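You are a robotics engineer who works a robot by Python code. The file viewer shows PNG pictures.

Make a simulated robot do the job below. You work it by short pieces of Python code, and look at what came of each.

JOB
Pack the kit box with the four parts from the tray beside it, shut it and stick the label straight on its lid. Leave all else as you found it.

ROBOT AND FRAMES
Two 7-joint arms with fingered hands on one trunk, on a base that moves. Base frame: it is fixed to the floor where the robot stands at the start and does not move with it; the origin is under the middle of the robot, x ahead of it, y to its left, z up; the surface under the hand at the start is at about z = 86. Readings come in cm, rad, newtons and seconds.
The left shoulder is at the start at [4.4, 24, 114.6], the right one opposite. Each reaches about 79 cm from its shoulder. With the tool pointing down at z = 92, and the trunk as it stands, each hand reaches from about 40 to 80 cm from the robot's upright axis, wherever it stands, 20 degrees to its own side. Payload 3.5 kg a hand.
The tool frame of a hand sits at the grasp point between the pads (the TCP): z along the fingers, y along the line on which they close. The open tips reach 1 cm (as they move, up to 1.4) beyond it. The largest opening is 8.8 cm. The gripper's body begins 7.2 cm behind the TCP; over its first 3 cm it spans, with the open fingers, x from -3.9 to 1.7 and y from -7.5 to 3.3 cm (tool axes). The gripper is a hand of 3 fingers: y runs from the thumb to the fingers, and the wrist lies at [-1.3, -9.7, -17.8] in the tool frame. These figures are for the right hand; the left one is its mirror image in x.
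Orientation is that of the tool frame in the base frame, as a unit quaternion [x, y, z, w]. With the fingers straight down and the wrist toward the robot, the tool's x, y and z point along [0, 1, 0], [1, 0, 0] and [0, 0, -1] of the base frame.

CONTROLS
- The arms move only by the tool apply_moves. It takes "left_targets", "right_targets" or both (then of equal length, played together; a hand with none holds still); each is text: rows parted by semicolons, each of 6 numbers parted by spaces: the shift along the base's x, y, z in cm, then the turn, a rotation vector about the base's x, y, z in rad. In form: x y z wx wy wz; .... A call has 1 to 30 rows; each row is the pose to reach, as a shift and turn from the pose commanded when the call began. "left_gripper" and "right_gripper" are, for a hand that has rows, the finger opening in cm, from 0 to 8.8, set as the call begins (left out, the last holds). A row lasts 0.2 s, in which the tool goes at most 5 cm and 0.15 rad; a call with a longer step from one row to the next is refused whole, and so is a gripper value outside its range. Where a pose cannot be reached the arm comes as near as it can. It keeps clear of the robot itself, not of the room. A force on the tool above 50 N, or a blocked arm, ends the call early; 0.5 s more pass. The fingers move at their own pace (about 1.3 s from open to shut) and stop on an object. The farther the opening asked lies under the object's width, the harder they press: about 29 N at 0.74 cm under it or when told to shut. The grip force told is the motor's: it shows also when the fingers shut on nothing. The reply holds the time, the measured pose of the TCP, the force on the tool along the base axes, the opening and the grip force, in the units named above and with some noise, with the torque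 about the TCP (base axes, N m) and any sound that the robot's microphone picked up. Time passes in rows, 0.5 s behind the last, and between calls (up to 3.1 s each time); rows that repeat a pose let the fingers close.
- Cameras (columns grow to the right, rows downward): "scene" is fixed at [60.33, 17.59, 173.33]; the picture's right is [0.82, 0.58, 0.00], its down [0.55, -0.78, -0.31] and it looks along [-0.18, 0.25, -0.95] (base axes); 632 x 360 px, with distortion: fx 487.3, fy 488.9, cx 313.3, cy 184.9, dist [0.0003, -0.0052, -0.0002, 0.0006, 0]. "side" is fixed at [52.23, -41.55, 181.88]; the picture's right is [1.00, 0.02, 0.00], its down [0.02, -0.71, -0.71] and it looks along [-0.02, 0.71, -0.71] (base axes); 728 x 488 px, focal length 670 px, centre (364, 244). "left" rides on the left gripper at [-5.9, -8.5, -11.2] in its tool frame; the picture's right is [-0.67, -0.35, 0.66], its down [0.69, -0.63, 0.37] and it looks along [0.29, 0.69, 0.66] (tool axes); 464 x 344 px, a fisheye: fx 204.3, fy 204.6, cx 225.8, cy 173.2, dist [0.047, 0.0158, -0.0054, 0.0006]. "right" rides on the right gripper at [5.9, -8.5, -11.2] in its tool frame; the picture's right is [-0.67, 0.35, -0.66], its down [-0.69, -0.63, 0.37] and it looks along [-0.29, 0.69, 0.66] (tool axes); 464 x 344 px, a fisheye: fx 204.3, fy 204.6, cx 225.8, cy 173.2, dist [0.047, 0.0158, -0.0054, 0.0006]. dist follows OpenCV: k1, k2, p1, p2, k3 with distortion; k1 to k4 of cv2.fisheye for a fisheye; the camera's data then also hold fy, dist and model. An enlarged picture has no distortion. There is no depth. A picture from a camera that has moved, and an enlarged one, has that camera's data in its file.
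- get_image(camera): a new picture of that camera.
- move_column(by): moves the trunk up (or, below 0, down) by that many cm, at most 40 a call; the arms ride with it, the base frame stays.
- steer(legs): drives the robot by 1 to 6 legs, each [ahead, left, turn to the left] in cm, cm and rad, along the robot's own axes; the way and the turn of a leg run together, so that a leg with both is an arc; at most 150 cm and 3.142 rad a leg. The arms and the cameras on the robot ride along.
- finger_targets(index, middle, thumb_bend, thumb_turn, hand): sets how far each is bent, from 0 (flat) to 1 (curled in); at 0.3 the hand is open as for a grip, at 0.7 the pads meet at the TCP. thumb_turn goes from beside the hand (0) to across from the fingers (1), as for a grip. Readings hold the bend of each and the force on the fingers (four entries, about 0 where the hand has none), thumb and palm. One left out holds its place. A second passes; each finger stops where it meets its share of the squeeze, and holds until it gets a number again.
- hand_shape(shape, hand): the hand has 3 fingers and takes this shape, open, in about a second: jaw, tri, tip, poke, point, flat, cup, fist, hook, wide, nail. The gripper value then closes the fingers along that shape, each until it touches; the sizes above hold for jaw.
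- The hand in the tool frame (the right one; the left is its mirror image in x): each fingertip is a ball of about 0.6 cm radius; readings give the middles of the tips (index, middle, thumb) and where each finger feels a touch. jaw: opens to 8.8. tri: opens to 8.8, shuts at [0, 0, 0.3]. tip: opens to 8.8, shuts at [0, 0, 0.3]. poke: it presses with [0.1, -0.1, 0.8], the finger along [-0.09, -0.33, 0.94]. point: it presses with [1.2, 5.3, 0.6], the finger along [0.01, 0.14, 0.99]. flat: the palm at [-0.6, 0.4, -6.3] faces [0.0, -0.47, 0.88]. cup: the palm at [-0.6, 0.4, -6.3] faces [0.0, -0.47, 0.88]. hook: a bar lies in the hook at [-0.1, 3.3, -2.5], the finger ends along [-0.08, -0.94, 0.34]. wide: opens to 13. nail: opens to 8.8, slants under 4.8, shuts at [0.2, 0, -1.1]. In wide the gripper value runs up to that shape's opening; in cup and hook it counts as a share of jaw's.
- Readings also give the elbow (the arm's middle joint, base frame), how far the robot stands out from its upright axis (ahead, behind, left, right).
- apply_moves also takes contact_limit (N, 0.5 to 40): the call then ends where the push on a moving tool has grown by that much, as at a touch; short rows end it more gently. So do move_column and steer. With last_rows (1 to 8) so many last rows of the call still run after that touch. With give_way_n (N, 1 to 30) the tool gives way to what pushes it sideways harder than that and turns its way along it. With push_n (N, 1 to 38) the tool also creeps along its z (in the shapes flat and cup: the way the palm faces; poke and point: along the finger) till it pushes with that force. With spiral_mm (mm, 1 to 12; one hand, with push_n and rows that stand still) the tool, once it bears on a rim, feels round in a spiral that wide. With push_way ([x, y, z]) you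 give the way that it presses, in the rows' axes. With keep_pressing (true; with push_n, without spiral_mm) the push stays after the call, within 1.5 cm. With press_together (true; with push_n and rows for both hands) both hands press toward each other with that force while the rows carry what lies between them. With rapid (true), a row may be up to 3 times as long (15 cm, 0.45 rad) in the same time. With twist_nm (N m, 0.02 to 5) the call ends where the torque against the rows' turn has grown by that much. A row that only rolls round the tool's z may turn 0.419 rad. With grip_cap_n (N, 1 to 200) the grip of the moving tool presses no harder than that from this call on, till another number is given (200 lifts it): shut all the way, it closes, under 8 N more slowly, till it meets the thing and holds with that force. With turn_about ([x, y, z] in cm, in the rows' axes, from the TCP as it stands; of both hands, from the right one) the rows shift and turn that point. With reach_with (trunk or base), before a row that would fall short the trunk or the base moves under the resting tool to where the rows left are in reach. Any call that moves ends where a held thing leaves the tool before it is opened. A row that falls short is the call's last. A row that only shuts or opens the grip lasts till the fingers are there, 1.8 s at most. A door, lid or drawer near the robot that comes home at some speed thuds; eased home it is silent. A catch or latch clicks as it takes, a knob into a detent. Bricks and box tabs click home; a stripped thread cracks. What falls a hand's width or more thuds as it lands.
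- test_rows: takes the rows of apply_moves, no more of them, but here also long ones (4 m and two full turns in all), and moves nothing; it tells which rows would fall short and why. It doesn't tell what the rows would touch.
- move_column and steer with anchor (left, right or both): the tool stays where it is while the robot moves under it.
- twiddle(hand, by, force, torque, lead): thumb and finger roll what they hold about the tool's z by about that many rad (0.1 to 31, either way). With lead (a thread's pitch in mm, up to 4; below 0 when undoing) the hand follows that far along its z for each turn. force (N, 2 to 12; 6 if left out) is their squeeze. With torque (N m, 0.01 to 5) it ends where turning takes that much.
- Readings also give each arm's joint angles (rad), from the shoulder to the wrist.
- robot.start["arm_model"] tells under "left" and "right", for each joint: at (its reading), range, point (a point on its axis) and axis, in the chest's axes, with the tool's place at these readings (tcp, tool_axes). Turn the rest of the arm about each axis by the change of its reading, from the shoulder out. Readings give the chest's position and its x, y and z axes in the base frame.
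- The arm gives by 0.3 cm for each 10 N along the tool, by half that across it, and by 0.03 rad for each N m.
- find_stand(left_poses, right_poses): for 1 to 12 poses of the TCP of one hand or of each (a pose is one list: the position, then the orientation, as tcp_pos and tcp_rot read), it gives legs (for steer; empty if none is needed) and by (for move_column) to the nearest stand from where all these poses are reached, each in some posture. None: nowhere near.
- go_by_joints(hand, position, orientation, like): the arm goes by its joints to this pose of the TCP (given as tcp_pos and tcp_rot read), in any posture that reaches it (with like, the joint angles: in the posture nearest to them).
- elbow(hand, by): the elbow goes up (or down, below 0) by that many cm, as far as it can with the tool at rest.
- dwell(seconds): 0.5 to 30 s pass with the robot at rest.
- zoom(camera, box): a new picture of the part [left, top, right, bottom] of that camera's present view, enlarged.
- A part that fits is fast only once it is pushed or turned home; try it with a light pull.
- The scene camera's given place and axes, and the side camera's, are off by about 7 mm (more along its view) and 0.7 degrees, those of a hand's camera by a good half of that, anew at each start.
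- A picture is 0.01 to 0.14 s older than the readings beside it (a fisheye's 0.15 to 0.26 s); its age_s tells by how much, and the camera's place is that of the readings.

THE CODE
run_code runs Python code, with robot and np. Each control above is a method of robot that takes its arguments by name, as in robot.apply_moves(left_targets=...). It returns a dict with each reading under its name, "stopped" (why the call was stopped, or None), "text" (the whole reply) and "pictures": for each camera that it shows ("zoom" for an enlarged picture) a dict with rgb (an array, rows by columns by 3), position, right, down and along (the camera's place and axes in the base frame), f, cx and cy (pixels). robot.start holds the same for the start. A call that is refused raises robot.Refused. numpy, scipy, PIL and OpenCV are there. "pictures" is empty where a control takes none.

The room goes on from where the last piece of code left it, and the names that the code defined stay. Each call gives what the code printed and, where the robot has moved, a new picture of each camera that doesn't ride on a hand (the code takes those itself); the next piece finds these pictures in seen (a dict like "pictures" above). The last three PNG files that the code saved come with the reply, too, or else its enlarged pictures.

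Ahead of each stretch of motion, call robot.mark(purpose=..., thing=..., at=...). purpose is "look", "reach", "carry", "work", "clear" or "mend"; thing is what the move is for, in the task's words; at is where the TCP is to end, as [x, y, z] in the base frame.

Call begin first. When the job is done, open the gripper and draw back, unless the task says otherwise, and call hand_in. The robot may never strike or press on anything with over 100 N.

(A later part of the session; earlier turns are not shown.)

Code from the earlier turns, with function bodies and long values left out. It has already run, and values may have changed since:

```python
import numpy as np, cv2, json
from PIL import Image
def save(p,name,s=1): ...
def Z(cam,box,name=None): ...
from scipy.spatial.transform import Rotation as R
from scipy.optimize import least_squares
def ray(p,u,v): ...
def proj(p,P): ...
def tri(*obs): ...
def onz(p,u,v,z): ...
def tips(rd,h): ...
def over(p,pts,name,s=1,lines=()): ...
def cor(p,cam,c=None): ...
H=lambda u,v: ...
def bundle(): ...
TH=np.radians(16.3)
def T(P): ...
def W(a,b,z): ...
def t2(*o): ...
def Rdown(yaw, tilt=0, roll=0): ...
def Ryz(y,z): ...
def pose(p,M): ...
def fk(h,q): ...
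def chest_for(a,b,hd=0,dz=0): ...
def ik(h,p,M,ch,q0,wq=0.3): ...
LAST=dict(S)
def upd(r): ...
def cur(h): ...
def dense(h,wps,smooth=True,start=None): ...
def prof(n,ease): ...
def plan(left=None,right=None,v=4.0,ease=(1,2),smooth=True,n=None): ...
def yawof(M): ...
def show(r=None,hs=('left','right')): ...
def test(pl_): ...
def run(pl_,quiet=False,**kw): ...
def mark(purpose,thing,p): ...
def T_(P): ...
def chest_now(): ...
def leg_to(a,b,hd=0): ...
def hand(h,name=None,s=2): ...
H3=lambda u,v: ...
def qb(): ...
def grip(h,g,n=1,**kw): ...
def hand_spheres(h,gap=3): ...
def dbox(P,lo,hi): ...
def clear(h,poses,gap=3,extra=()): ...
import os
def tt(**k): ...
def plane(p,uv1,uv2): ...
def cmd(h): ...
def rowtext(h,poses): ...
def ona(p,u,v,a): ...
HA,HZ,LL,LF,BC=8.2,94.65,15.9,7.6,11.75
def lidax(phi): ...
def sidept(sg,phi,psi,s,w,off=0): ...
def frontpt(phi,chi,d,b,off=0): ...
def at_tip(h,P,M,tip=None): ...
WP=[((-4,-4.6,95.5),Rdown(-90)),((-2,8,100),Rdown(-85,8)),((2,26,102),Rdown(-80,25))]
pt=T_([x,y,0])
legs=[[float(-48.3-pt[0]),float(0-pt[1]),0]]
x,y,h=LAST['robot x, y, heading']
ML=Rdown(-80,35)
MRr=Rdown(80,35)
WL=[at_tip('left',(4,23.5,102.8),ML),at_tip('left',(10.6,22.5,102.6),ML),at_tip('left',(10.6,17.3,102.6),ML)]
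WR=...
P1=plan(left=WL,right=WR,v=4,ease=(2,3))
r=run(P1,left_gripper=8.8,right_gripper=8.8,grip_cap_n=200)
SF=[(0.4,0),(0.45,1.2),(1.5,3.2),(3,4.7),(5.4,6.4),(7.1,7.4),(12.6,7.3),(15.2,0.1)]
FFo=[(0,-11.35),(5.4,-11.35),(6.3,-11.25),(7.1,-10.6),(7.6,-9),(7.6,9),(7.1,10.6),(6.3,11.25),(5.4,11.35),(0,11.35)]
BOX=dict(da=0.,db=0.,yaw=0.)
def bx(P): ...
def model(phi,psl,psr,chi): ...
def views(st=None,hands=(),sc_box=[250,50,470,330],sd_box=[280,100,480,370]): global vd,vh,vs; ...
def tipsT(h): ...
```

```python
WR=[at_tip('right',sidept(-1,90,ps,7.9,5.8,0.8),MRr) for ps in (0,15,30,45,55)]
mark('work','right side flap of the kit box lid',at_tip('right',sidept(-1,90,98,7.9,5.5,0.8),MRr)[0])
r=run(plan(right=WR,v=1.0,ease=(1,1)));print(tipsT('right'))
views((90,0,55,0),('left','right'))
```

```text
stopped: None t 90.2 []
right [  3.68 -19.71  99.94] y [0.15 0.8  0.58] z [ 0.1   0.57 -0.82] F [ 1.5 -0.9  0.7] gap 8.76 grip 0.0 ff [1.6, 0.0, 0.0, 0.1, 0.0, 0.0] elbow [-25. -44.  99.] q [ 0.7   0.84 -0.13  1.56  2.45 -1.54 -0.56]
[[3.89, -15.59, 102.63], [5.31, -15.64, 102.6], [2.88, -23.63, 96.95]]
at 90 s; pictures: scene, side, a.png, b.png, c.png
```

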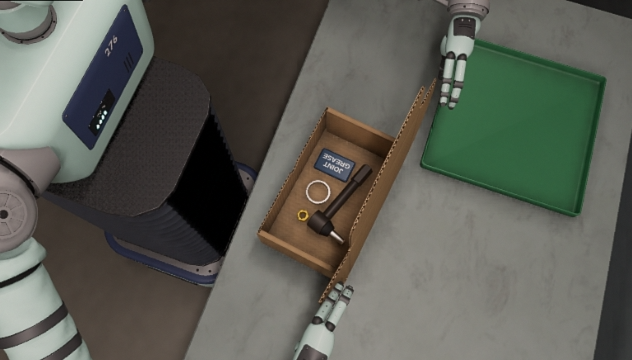

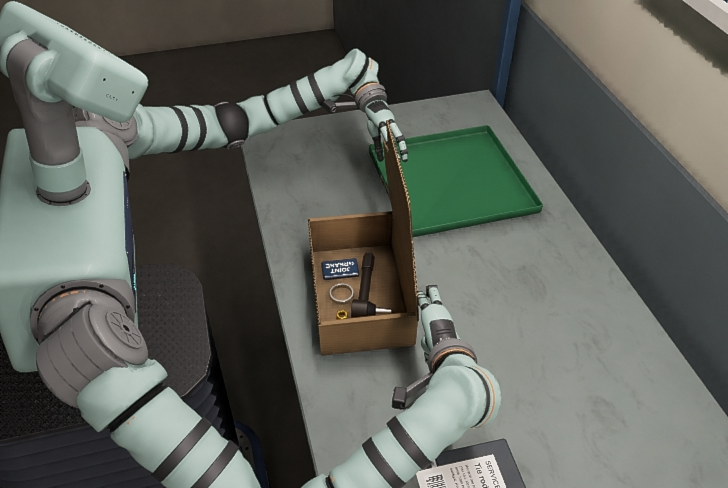

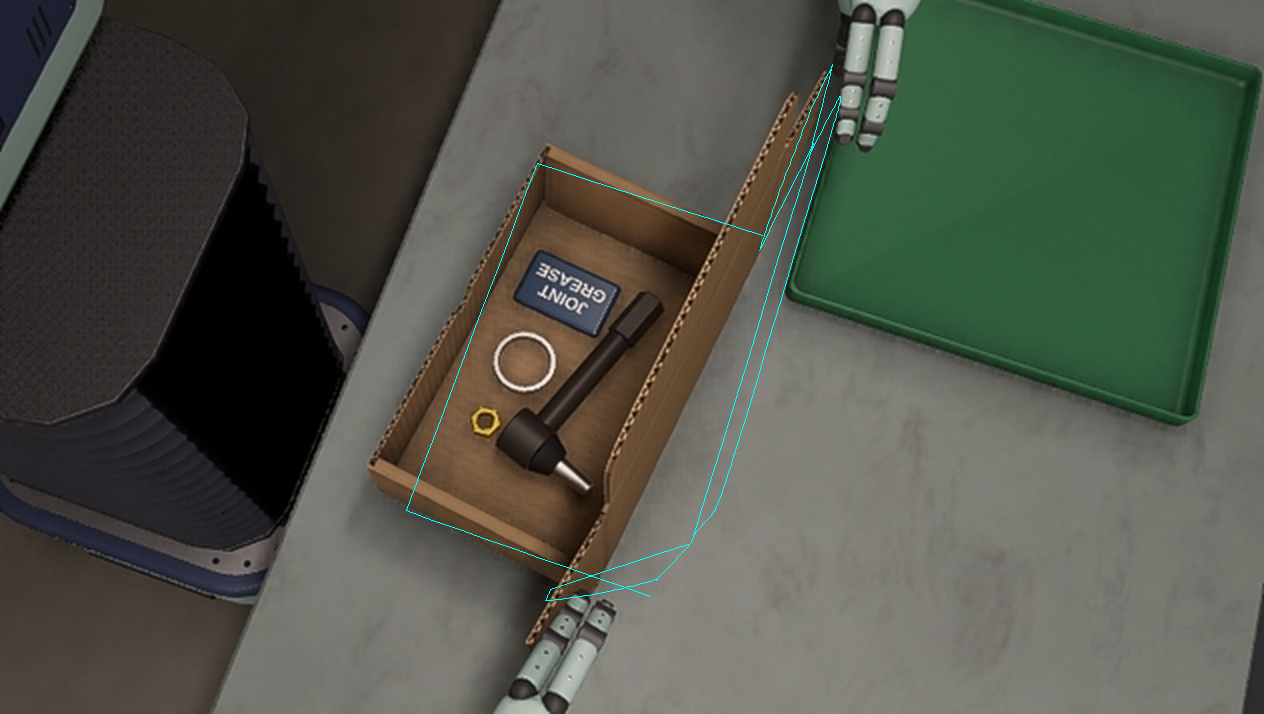

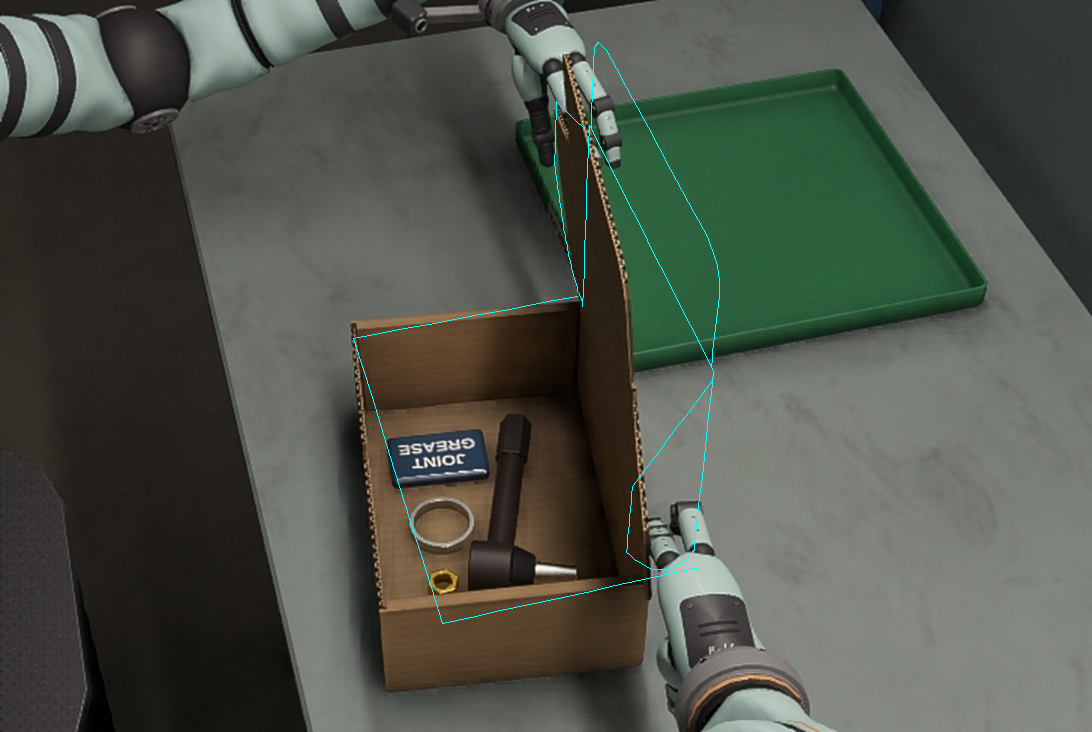

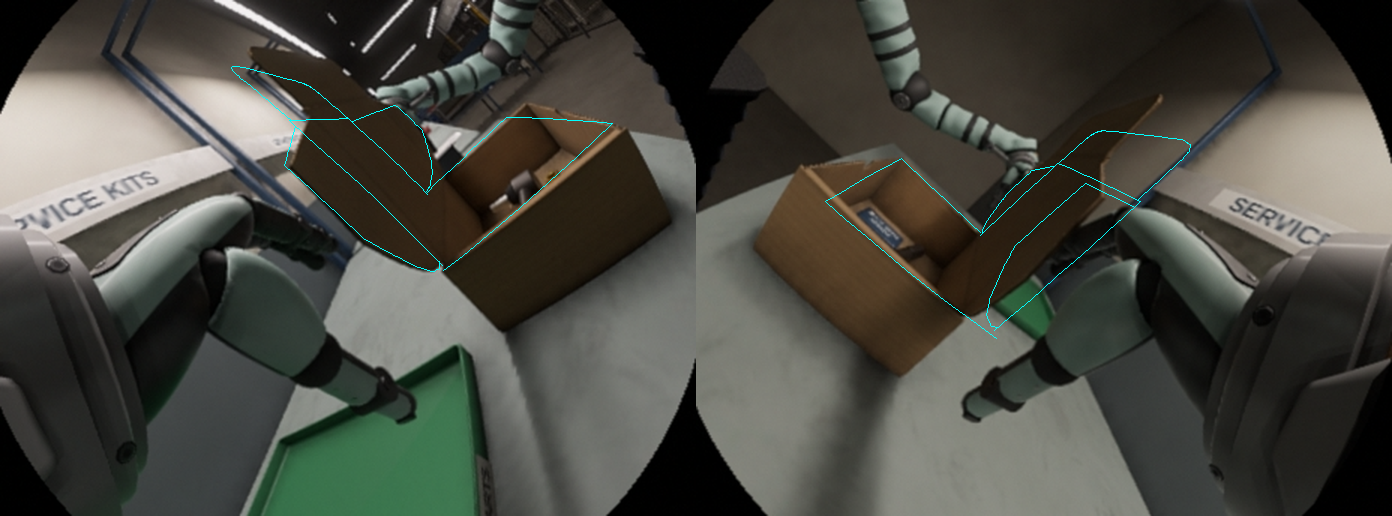

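```python
ST=dict(da=0,db=0,yaw=0,phi=90,psl=0,psr=0,chi=0)
def feat(n,s):
    if n[0]=='box': P=np.array(n[1:],float)
    elif n[0]=='L': P=sidept(1,s['phi'],s['psl'],n[1],n[2])
    elif n[0]=='R': P=sidept(-1,s['phi'],s['psr'],n[1],n[2])
    elif n[0]=='F': P=frontpt(s['phi'],s['chi'],n[1],n[2])
    c,sn=np.cos(np.radians(s['yaw'])),np.sin(np.radians(s['yaw']))
    return np.array([c*P[0]-sn*P[1]+s['da'],sn*P[0]+c*P[1]+s['db'],P[2]])
def fit(obs,free):
    def f(x):
        s=dict(ST);s.update(zip(free,x))
        return np.r_[np.concatenate([proj(p,W(*feat(n,s)))-(np.array(uv)+.5)/k+.5 for p,k,uv,n in obs]),0.002*(x-x0)]
    x0=np.array([ST[k] for k in free],float);r=least_squares(f,x0,loss='soft_l1');ST.update(zip(free,r.x))
    BOX.update({k:ST[k] for k in BOX});print({k:round(float(v),2) for k,v in ST.items()},'res',r.fun[:2*len(obs)].round(1).tolist())
def redraw():
    Ls=model(ST['phi'],ST['psl'],ST['psr'],ST['chi']);over(vs,[],'a.png',2,Ls);over(vd,[],'b.png',1.5,Ls)
    ims=[]
    for h in vh:
        over(vh[h],[],'t.png',1.5,Ls);ims.append(np.array(Image.open('t.png')));os.remove('t.png')
    if ims: Image.fromarray(np.hstack(ims)).save('c.png')
FLt=('box',-8.1,12.85,94.7);FRt=('box',-8.1,-12.85,94.7);FRb=('box',-8.15,-12.85,86.3);BRb=('box',8.25,-12.85,86.2)
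fit([(vs,2,(547,144),FLt),(vs,2,(368,464),FRt),(vs,2,(529,641),('R',12.6,7.3)),(vs,2,(606,503),('R',15.9,0)),(vs,2,(826,72),('L',12.6,7.3)),
(vd,1.5,(352,323),FLt),(vd,1.5,(381,609),FRt),(vd,1.5,(387,691),FRb),(vd,1.5,(642,663),BRb),(vd,1.5,(568,55),('F',7.5,10))],['da','db','yaw','phi','psr','psl'])
redraw()
```

```text
{'da': -1.63, 'db': 0.8, 'yaw': -7.83, 'phi': 85.43, 'psl': 1.28, 'psr': 7.36, 'chi': 0.0} res [0.7, -0.7, 0.6, 0.3, -0.3, 0.5, -0.2, 5.1, 0.3, -1.6, -0.6, -1.4, 0.1, 0.3, 0.2, 0.2, -0.4, 0.9, -0.2, -3.1]
at 90 s; pictures: a.png, b.png, c.png
```

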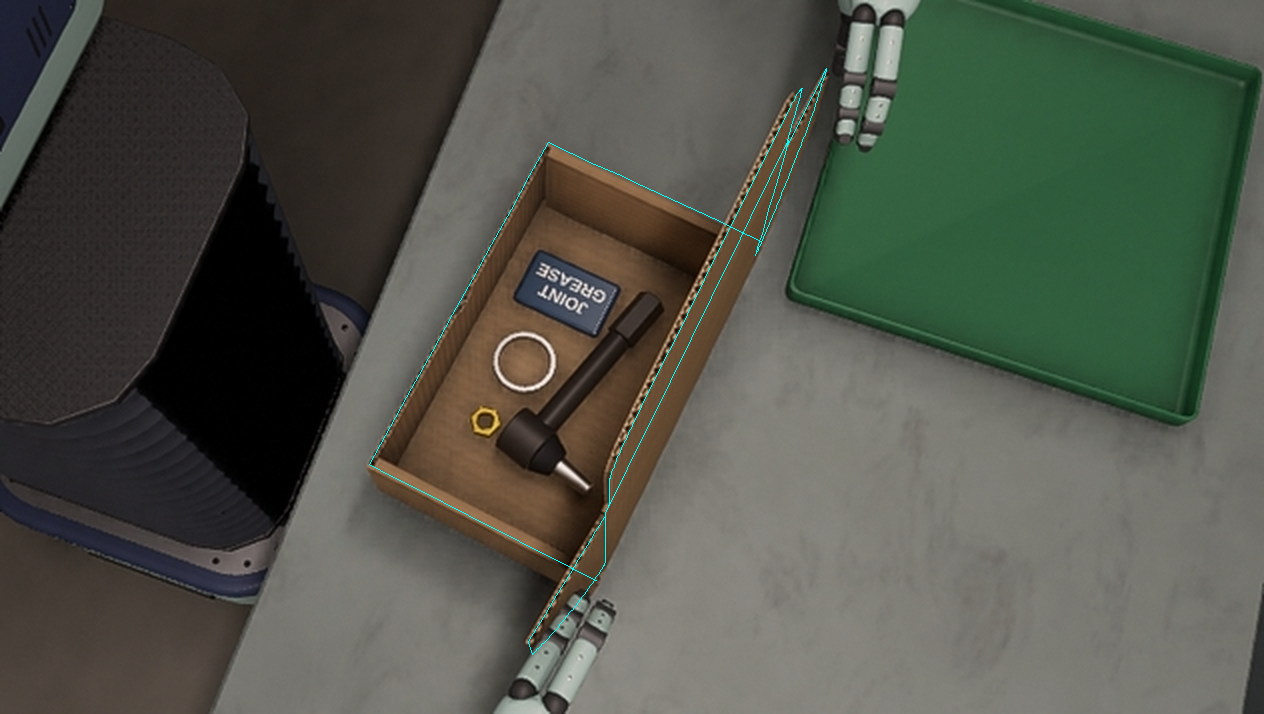

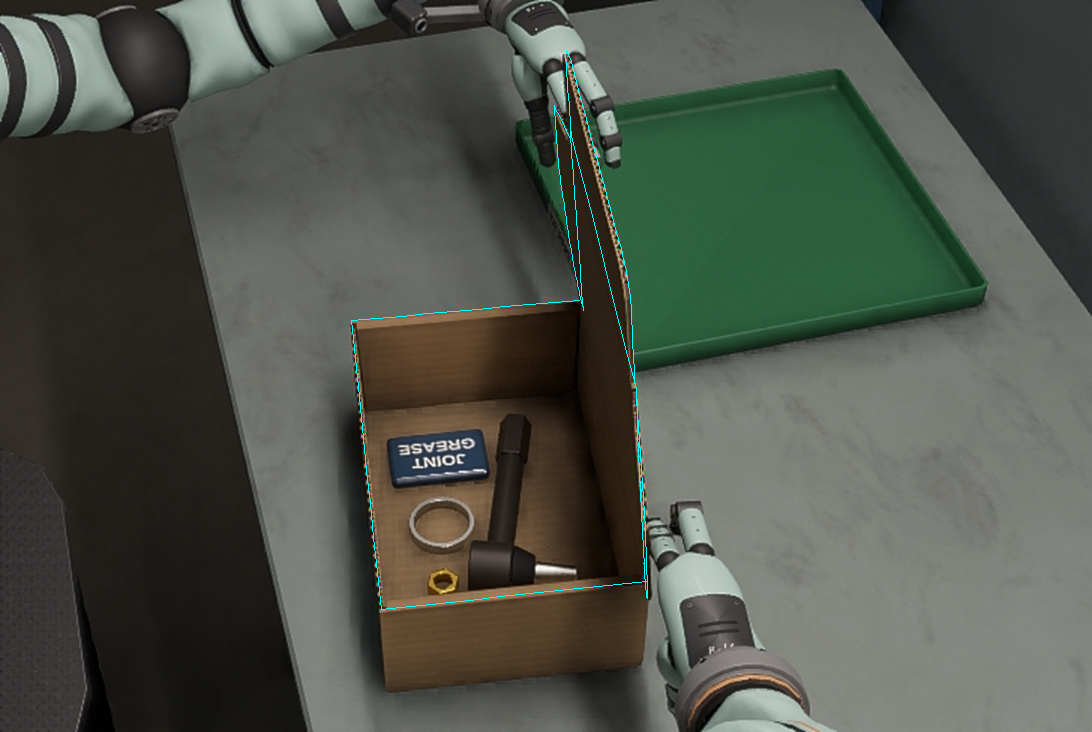

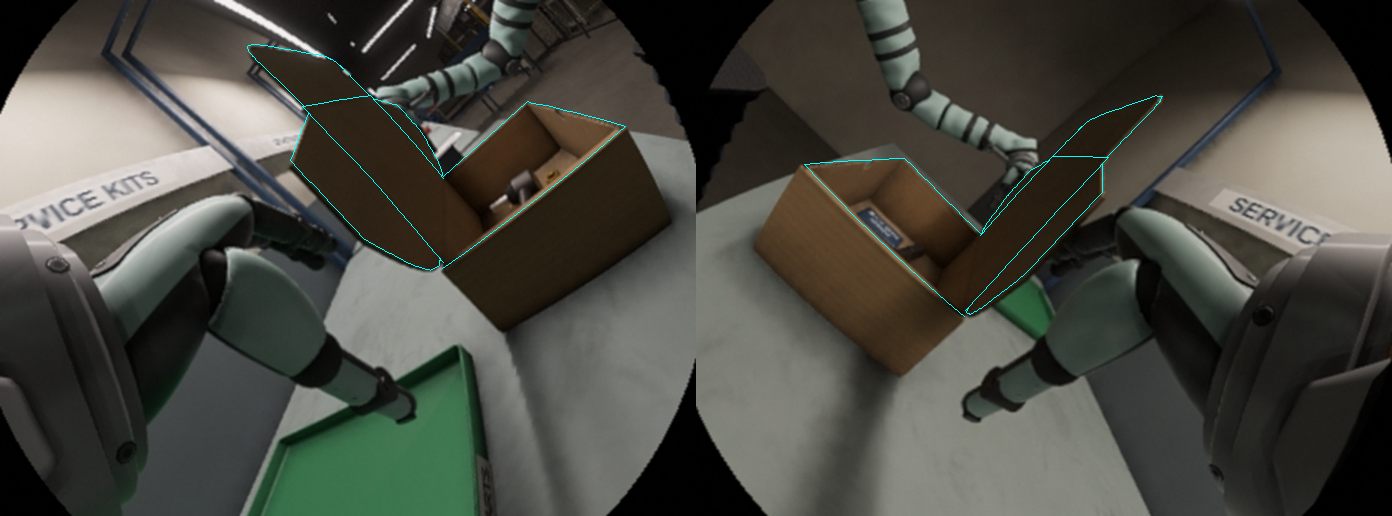

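```python
def ibx(P):
    c,s=np.cos(np.radians(BOX['yaw'])),np.sin(np.radians(BOX['yaw']));x,y=P[0]-BOX['da'],P[1]-BOX['db']
    return np.array([c*x+s*y,-s*x+c*y,P[2]])
def Rb(): return R.from_euler('z',BOX['yaw'],degrees=True).as_matrix()
def inb(w): return (bx(w[0]),Rb()@w[1])
for n,uv,z in(('ring',(524,362),87.3),('nut',(486,422),87.3),('g',(540,250),87),('g',(621,286),87),('g',(598,336),87),('g',(514,297),87),('hex',(652,296),87.5),('head',(533,441),88.3)): print(n,ibx(T(onz(vs,*H(*uv),z))).round(2))
rc=ibx(T(onz(vs,*H(524,362),87.3)))
MH=Rdown(-90,1)
hp=np.array([rc[0]-0.2,rc[1]+4.95,87.3]);print(hp)
WL=[at_tip('left',(10.4,23,103),ML),at_tip('left',(2.5,22.5,103.5),Rdown(-85,25)),inb((hp+[0,1.5,11],Rdown(-90,4))),inb((hp+[0,0,7],MH)),inb((hp+[0,0,1.5],MH))]
P1=plan(left=WL,v=4,ease=(2,3))
clear('left',[(ibx(p),Rb().T@M) for p,M in P1['left']],8.8);test(P1)
```

```text
ring [-3.3  -0.17 87.3 ]
nut [-3.67 -5.37 87.3 ]
g [-6.22  8.22 87.  ]
g [ 0.39  8.4  87.  ]
g [ 0.57  4.15 87.  ]
g [-6.25  4.03 87.  ]
hex [ 2.78  8.55 87.5 ]
head [ 0.  -5.3 88.3]
[-3.49915137  4.77806388 87.3       ]
{'lid': (5.7, 'row', 11, 'sph', 11), 'flaps': (0.7, 'row', 0, 'sph', 0), 'front': (2.5, 'row', 13, 'sph', 7), 'Lw': (1.5, 'row', 10, 'sph', 2), 'Rw': (10.6, 'row', 12, 'sph', 3)}
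{'left': 14} every row is in reach
left fingertips at the last pose, as now bent (base frame): [[45.5, 39.3, 88.7], [46.9, 39.6, 88.5], [44.6, 49.2, 88.6]]
at 90 s; pictures: scene, side
```

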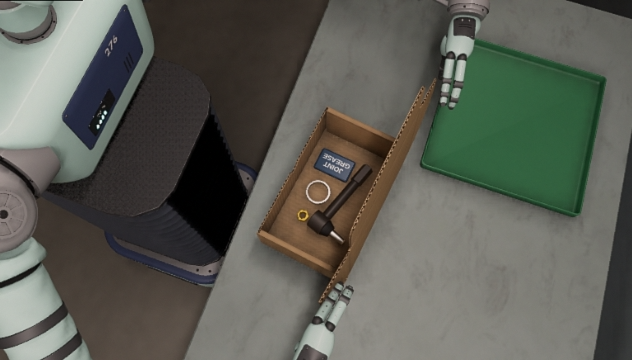

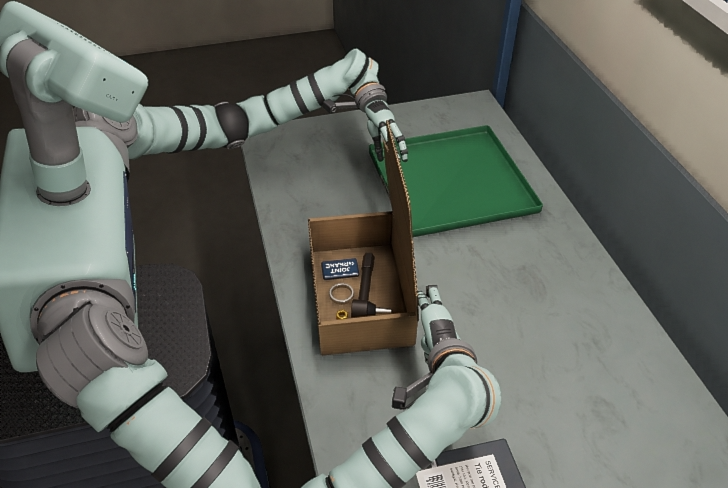

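```python
mark('reach','kit box (hold it down)',bx(hp))
r=run(P1);print([ibx(t).round(2) for t in tipsT('left')])
z9=Z('left',[140,100,380,320],'c.png');z6=Z('scene',[270,100,400,260],'a.png');z7=Z('side',[290,200,440,350],'b.png')
```

```text
stopped: None t 93.3 []
left [-4.5   6.21 88.62] y [-0.14 -0.99  0.02] z [-0.   -0.02 -1.  ] F [ 0.4  0.5 -1. ] gap 8.34 grip 0.0 ff [0.0, 0.1, 0.0, 0.1, 0.0, 0.0] elbow [-20.  36.  97.] q [ 0.85  0.6  -0.56  1.81  1.94 -1.78 -0.16]
[array([-4.170e+00, -4.000e-02,  8.851e+01]), array([-2.720e+00, -3.000e-02,  8.831e+01]), array([-3.55, 10.03, 88.43])]
at 93 s; pictures: scene, side, c.png, a.png, b.png
```

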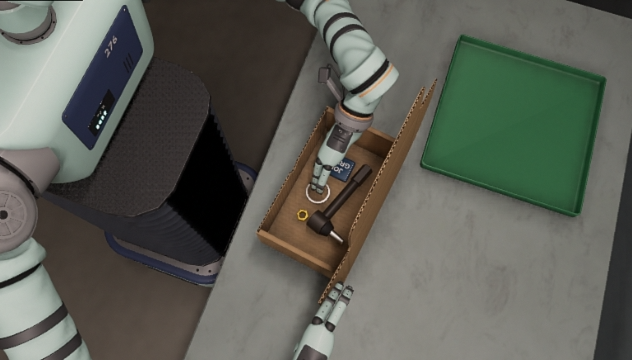

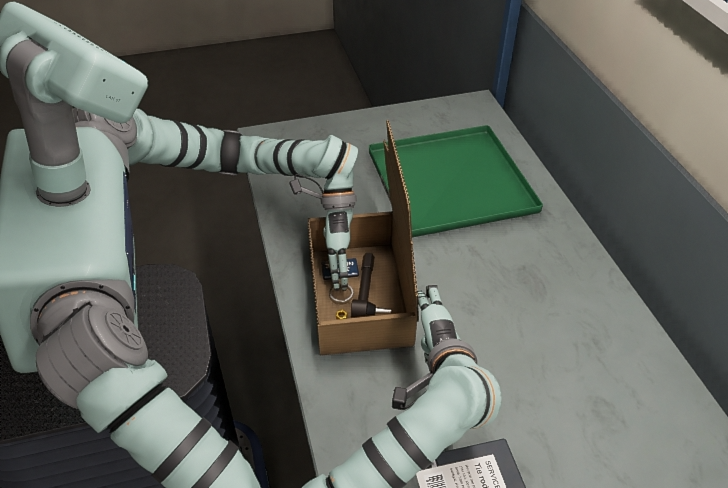

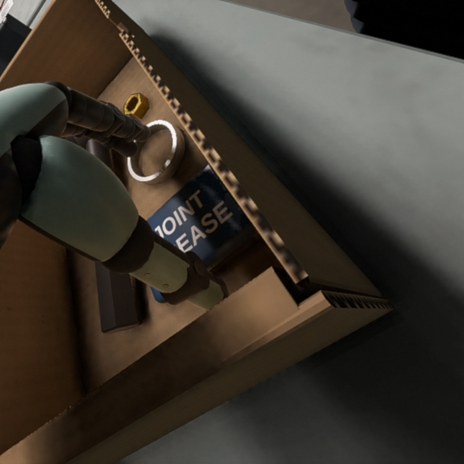

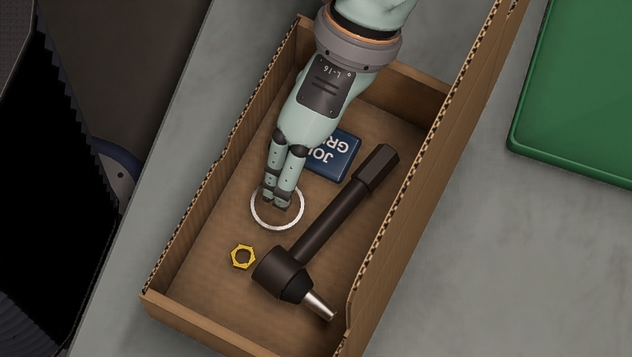

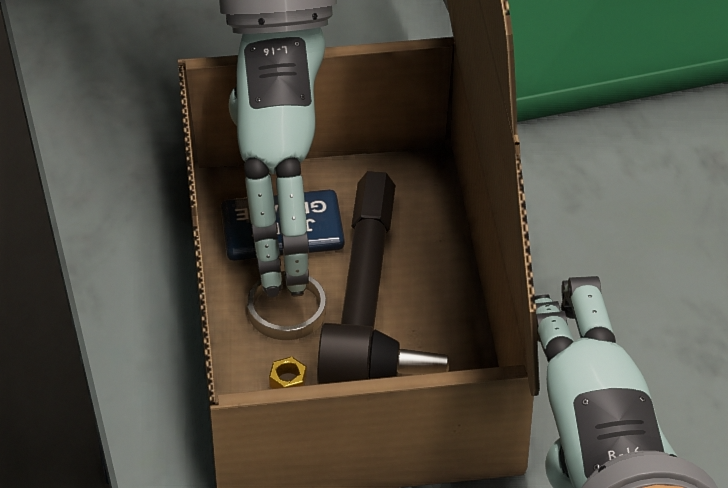

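```python
mark('work','kit box (hold it down)',bx(hp))
r=run(plan(left=[inb((hp+[0.05,-0.1,-0.1],MH))],v=0.6,ease=(0,1)),contact_limit=4)
r=upd(robot.apply_moves(left_targets='; '.join(['0 0 0 0 0 0']*4),push_n=18,keep_pressing=True));show(r,('left',))
print([ibx(t).round(2) for t in tipsT('left')],ibx(tipsT('right')[0]))
MRb=Rdown(84,35)
def rside(phi,ps,s=7.9,w=5.9,off=0.8,M=None): return inb(at_tip('right',sidept(-1,phi,ps,s,w,off),MRb if M is None else M))
mark('work','right side flap of the kit box lid',rside(88,98)[0])
r=run(plan(right=[rside(85.4,8,w=5.4),rside(85,22),rside(85,35)],v=0.9,ease=(1,1)),contact_limit=10);show(None,('left',))
views((85,0,35,0),('left','right'))
```

```text
stopped: None t 94.7 []
left [-4.53  5.98 87.34] y [-0.14 -0.99  0.02] z [ 0.   -0.02 -1.  ] F [ 0.5 -0.6 -0.5] gap 8.34 grip 0.1 ff [0.0, 0.1, 0.0, 0.1, 0.1, 0.0] elbow [-21.  36.  96.] q [ 0.83  0.58 -0.57  1.79  1.91 -1.76 -0.19]
stopped: None t 96.0 []
left [-4.47  5.97 86.88] y [-0.14 -0.99  0.03] z [ 0.   -0.04 -1.  ] F [ 0.4  3.3 17.9] gap 8.69 grip 0.1 ff [0.0, 12.3, 0.0, 0.0, 6.0, 0.0] elbow [-21.  36.  96.] q [ 0.81  0.57 -0.56  1.78  1.9  -1.74 -0.22]
[array([-4.09, -0.27, 86.84]), array([-2.63, -0.28, 86.72]), array([-3.48,  9.78, 86.66])] [  7.78971772 -15.48432922 102.62      ]
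stopped: None t 98.4 []
right [  0.36 -20.75  99.81] y [0.2  0.8  0.57] z [ 0.14  0.56 -0.82] F [ 3.  -0.7  1.4] gap 8.52 grip 0.1 ff [2.4, 0.0, 0.0, 0.0, 0.1, 0.0] elbow [-29. -46.  98.] q [ 0.55  0.89 -0.05  1.74  2.39 -1.44 -0.51]
left [-4.46  6.03 86.93] y [-0.14 -0.99  0.03] z [ 0.   -0.04 -1.  ] F [ 0.1  5.2 17.5] gap 8.23 grip 0.1 ff [0.0, 13.4, 0.0, 0.0, 4.8, 0.0] elbow [-21.  36.  96.] q [ 0.81  0.57 -0.56  1.78  1.91 -1.75 -0.22]
at 98 s; pictures: scene, side, a.png, b.png, c.png
```

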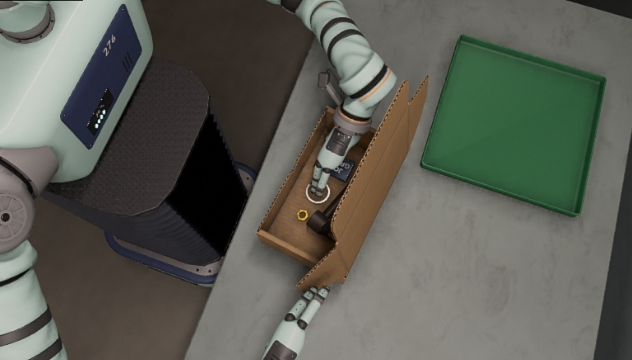

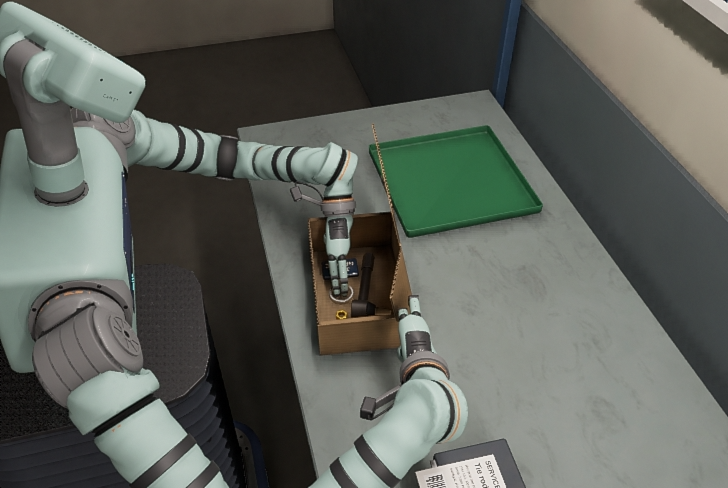

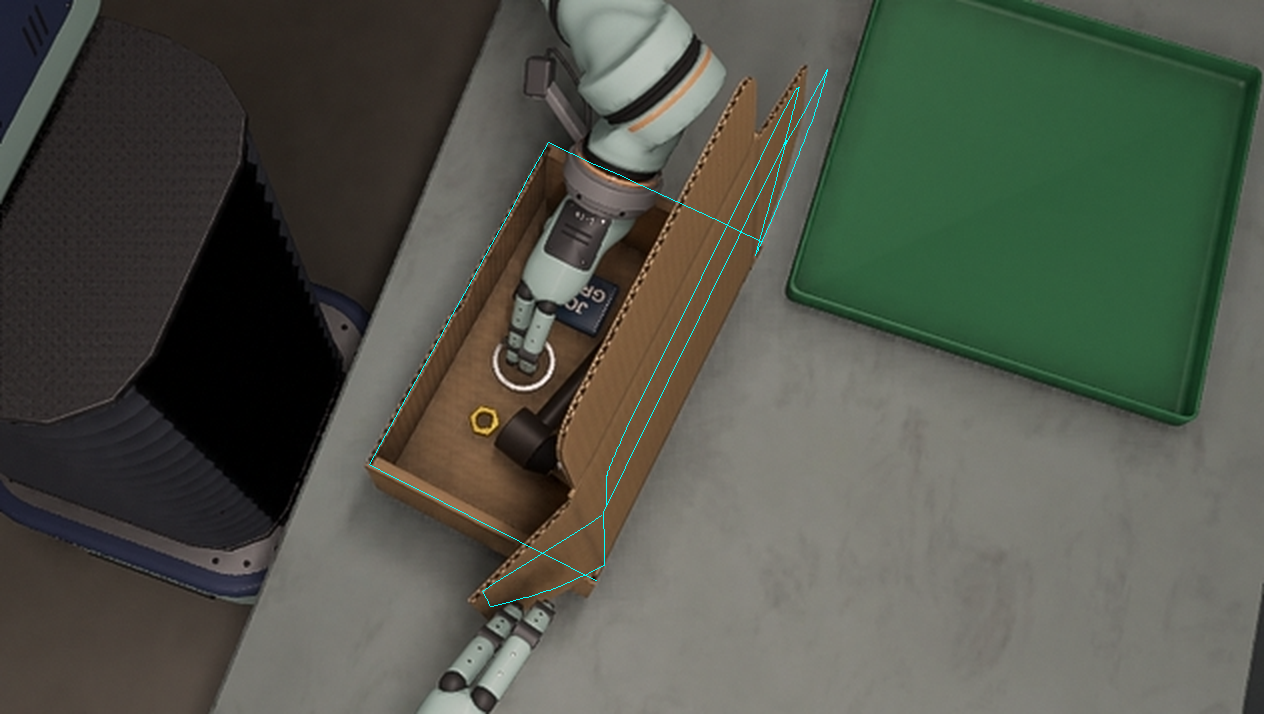

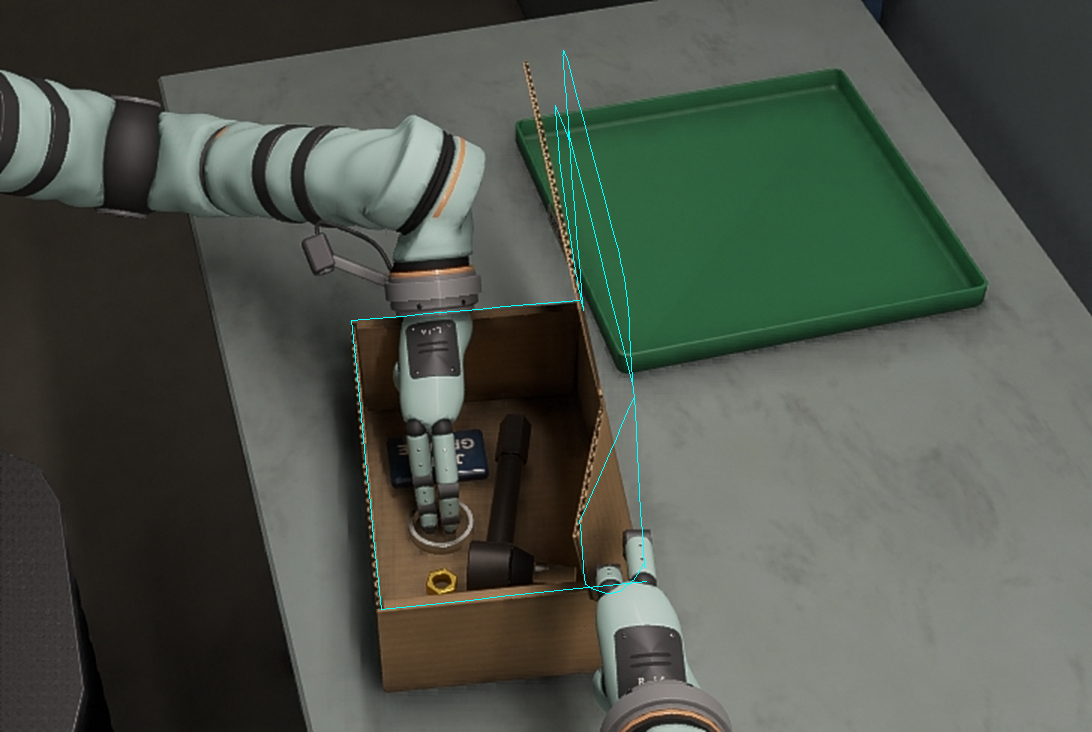

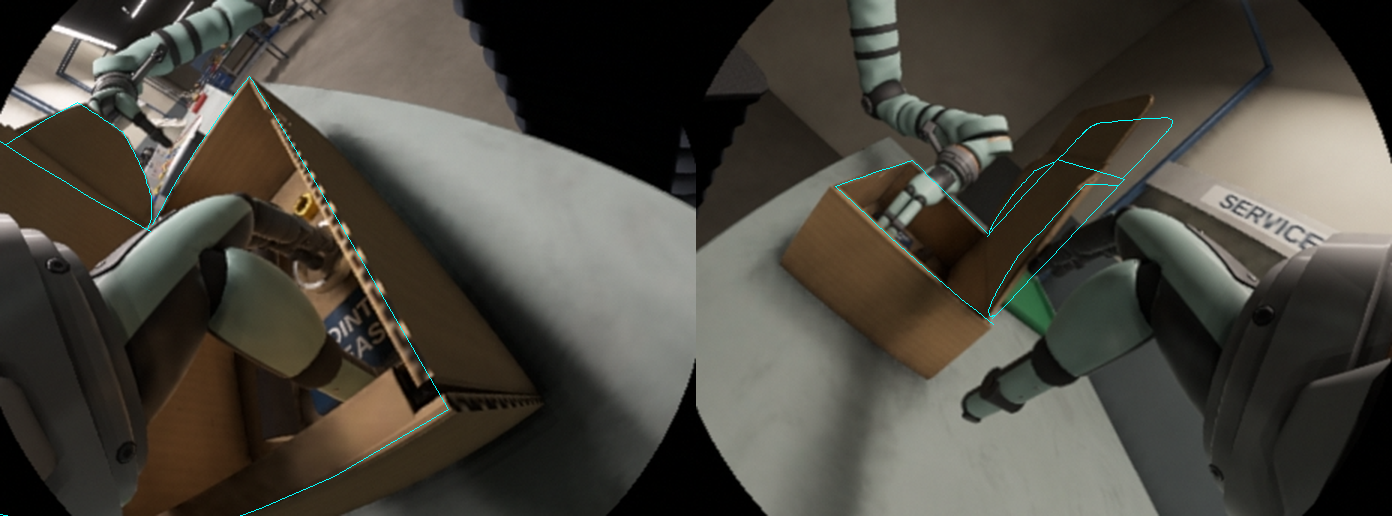

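```python
fit([(vs,2,(470,601),('R',12.6,7.3)),(vs,2,(571,492),('R',15.2,0.1)),(vs,2,(804,67),('L',12.6,7.3)),(vs,2,(745,78),('F',7.4,10.2)),
(vd,1.5,(575,537),('R',12.6,7.3)),(vd,1.5,(601,400),('R',15.2,0.1)),(vd,1.5,(526,63),('F',7.4,10.2))],['phi','psr','psl','chi'])
print(ibx(tipsT('right')[0]))
r=run(plan(right=[rside(80,38),rside(82,55),rside(83,70)],v=0.9,ease=(1,1)),contact_limit=10);show(None,('left',))
views((83,0,70,0),('right',))
```

```text
{'da': -1.63, 'db': 0.8, 'yaw': -7.83, 'phi': 77.93, 'psl': -0.69, 'psr': 24.78, 'chi': -3.12} res [0.6, -0.5, -0.8, 4.5, 0.3, -2.9, 1.4, -0.9, 0.1, -0.6, -0.1, 3.5, -1.0, -3.2]
[  4.76116877 -17.75800274 101.55      ]
stopped: None t 100.6 []
right [ -2.23 -17.97  99.3 ] y [0.2  0.8  0.57] z [ 0.14  0.56 -0.82] F [ 1.  -2.   0.4] gap 8.4 grip 0.0 ff [2.0, 0.0, 0.0, 0.0, 0.0, 0.0] elbow [-30. -45.  97.] q [ 0.49  0.88 -0.06  1.89  2.3  -1.35 -0.46]
left [-4.53  6.02 87.12] y [-0.14 -0.99  0.03] z [ 0.   -0.03 -1.  ] F [-1.   4.6 17.8] gap 8.02 grip 0.0 ff [0.1, 12.1, 0.0, 0.0, 6.2, 0.0] elbow [-21.  36.  96.] q [ 0.82  0.57 -0.57  1.78  1.91 -1.75 -0.22]
at 102 s; pictures: scene, side, a.png, b.png, c.png
```

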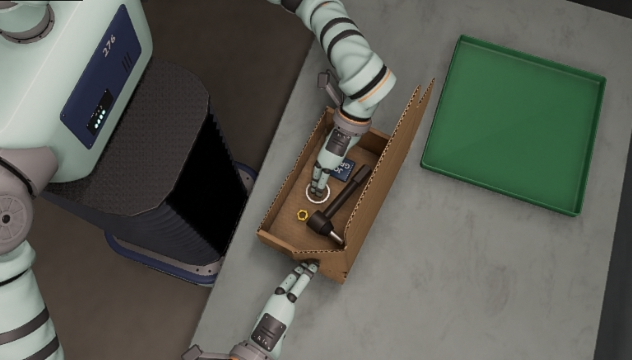

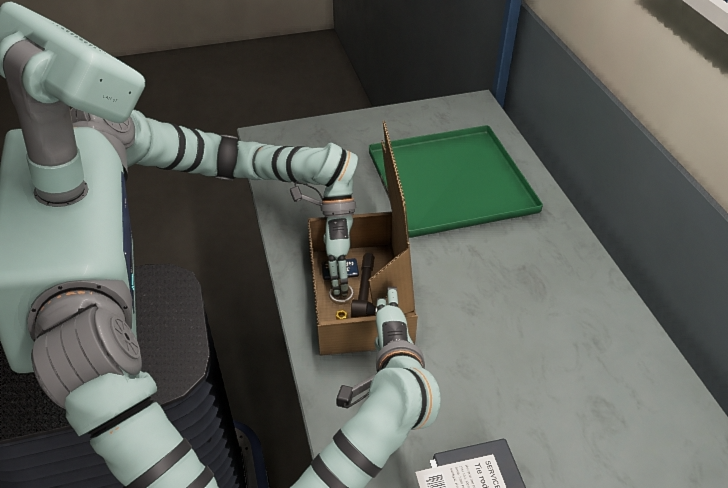

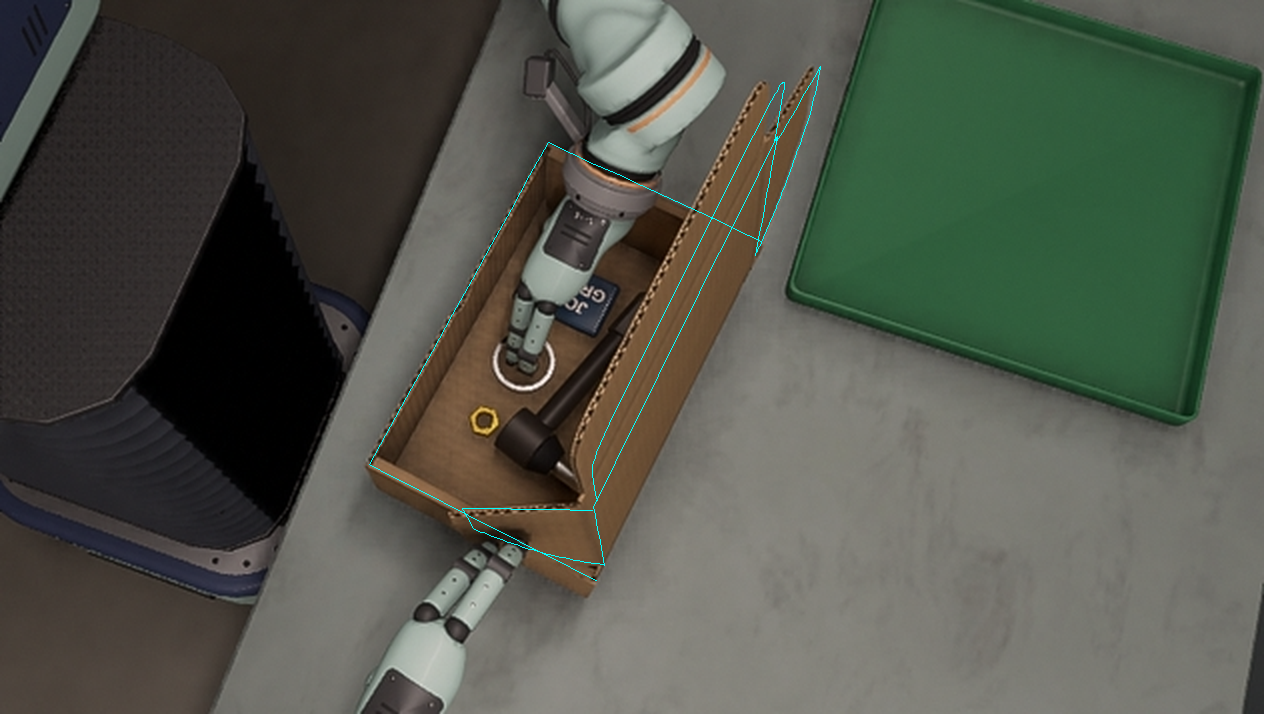

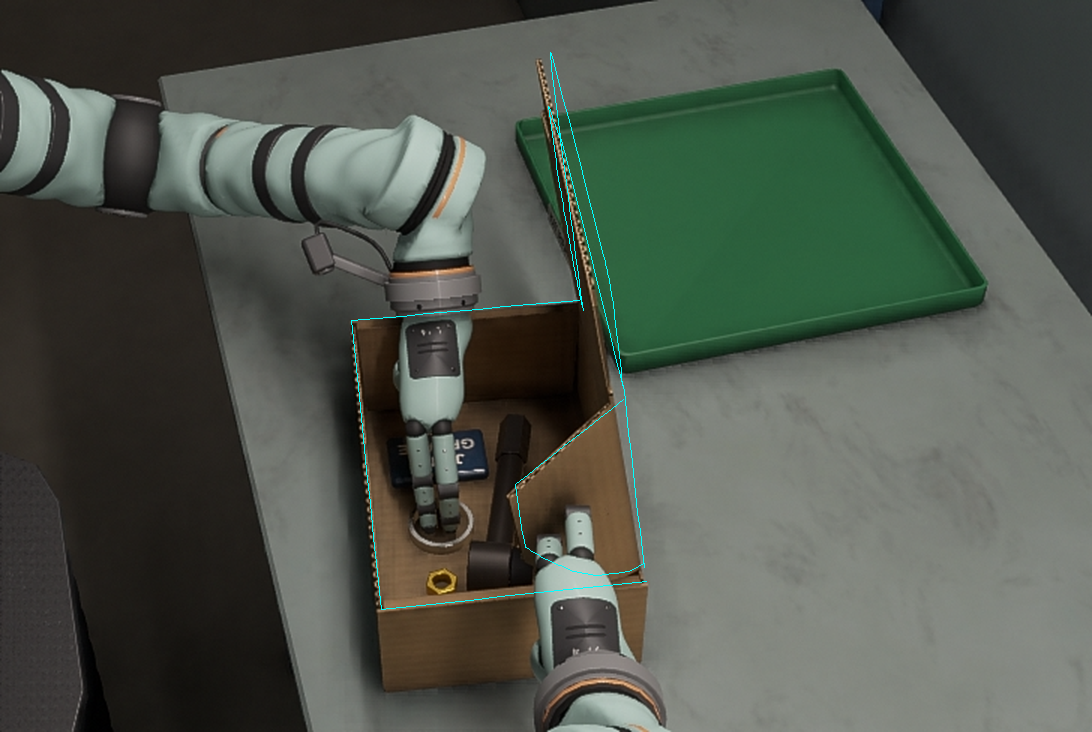

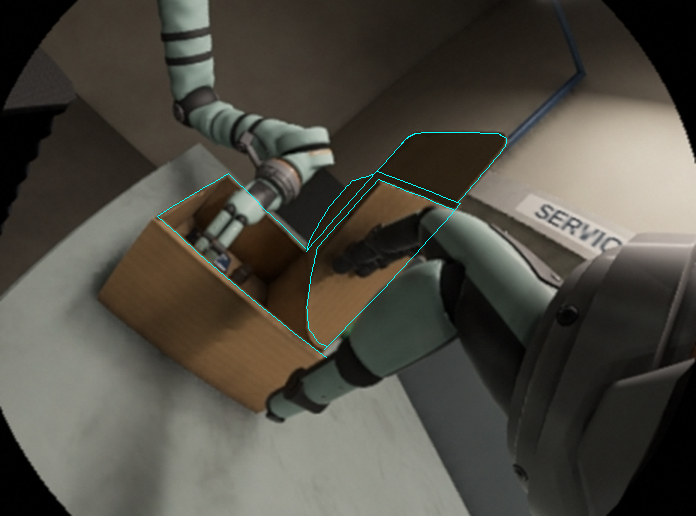

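```python
r=run(plan(right=[rside(81,80),rside(81.5,90)],v=0.9,ease=(1,1)),contact_limit=10)
views((81,0,88,0),('right',))
fitobs=None
```

```text
stopped: None t 106.0 []
right [ -2.87 -15.99  99.02] y [0.19 0.8  0.57] z [ 0.13  0.56 -0.82] F [ 0.5 -2.1  0.5] gap 8.77 grip 0.0 ff [1.5, 0.1, 0.0, 0.0, 0.1, 0.0] elbow [-30. -45.  96.] q [ 0.5   0.85 -0.1   1.93  2.24 -1.31 -0.44]
at 108 s; pictures: scene, side, a.png, b.png, c.png
```

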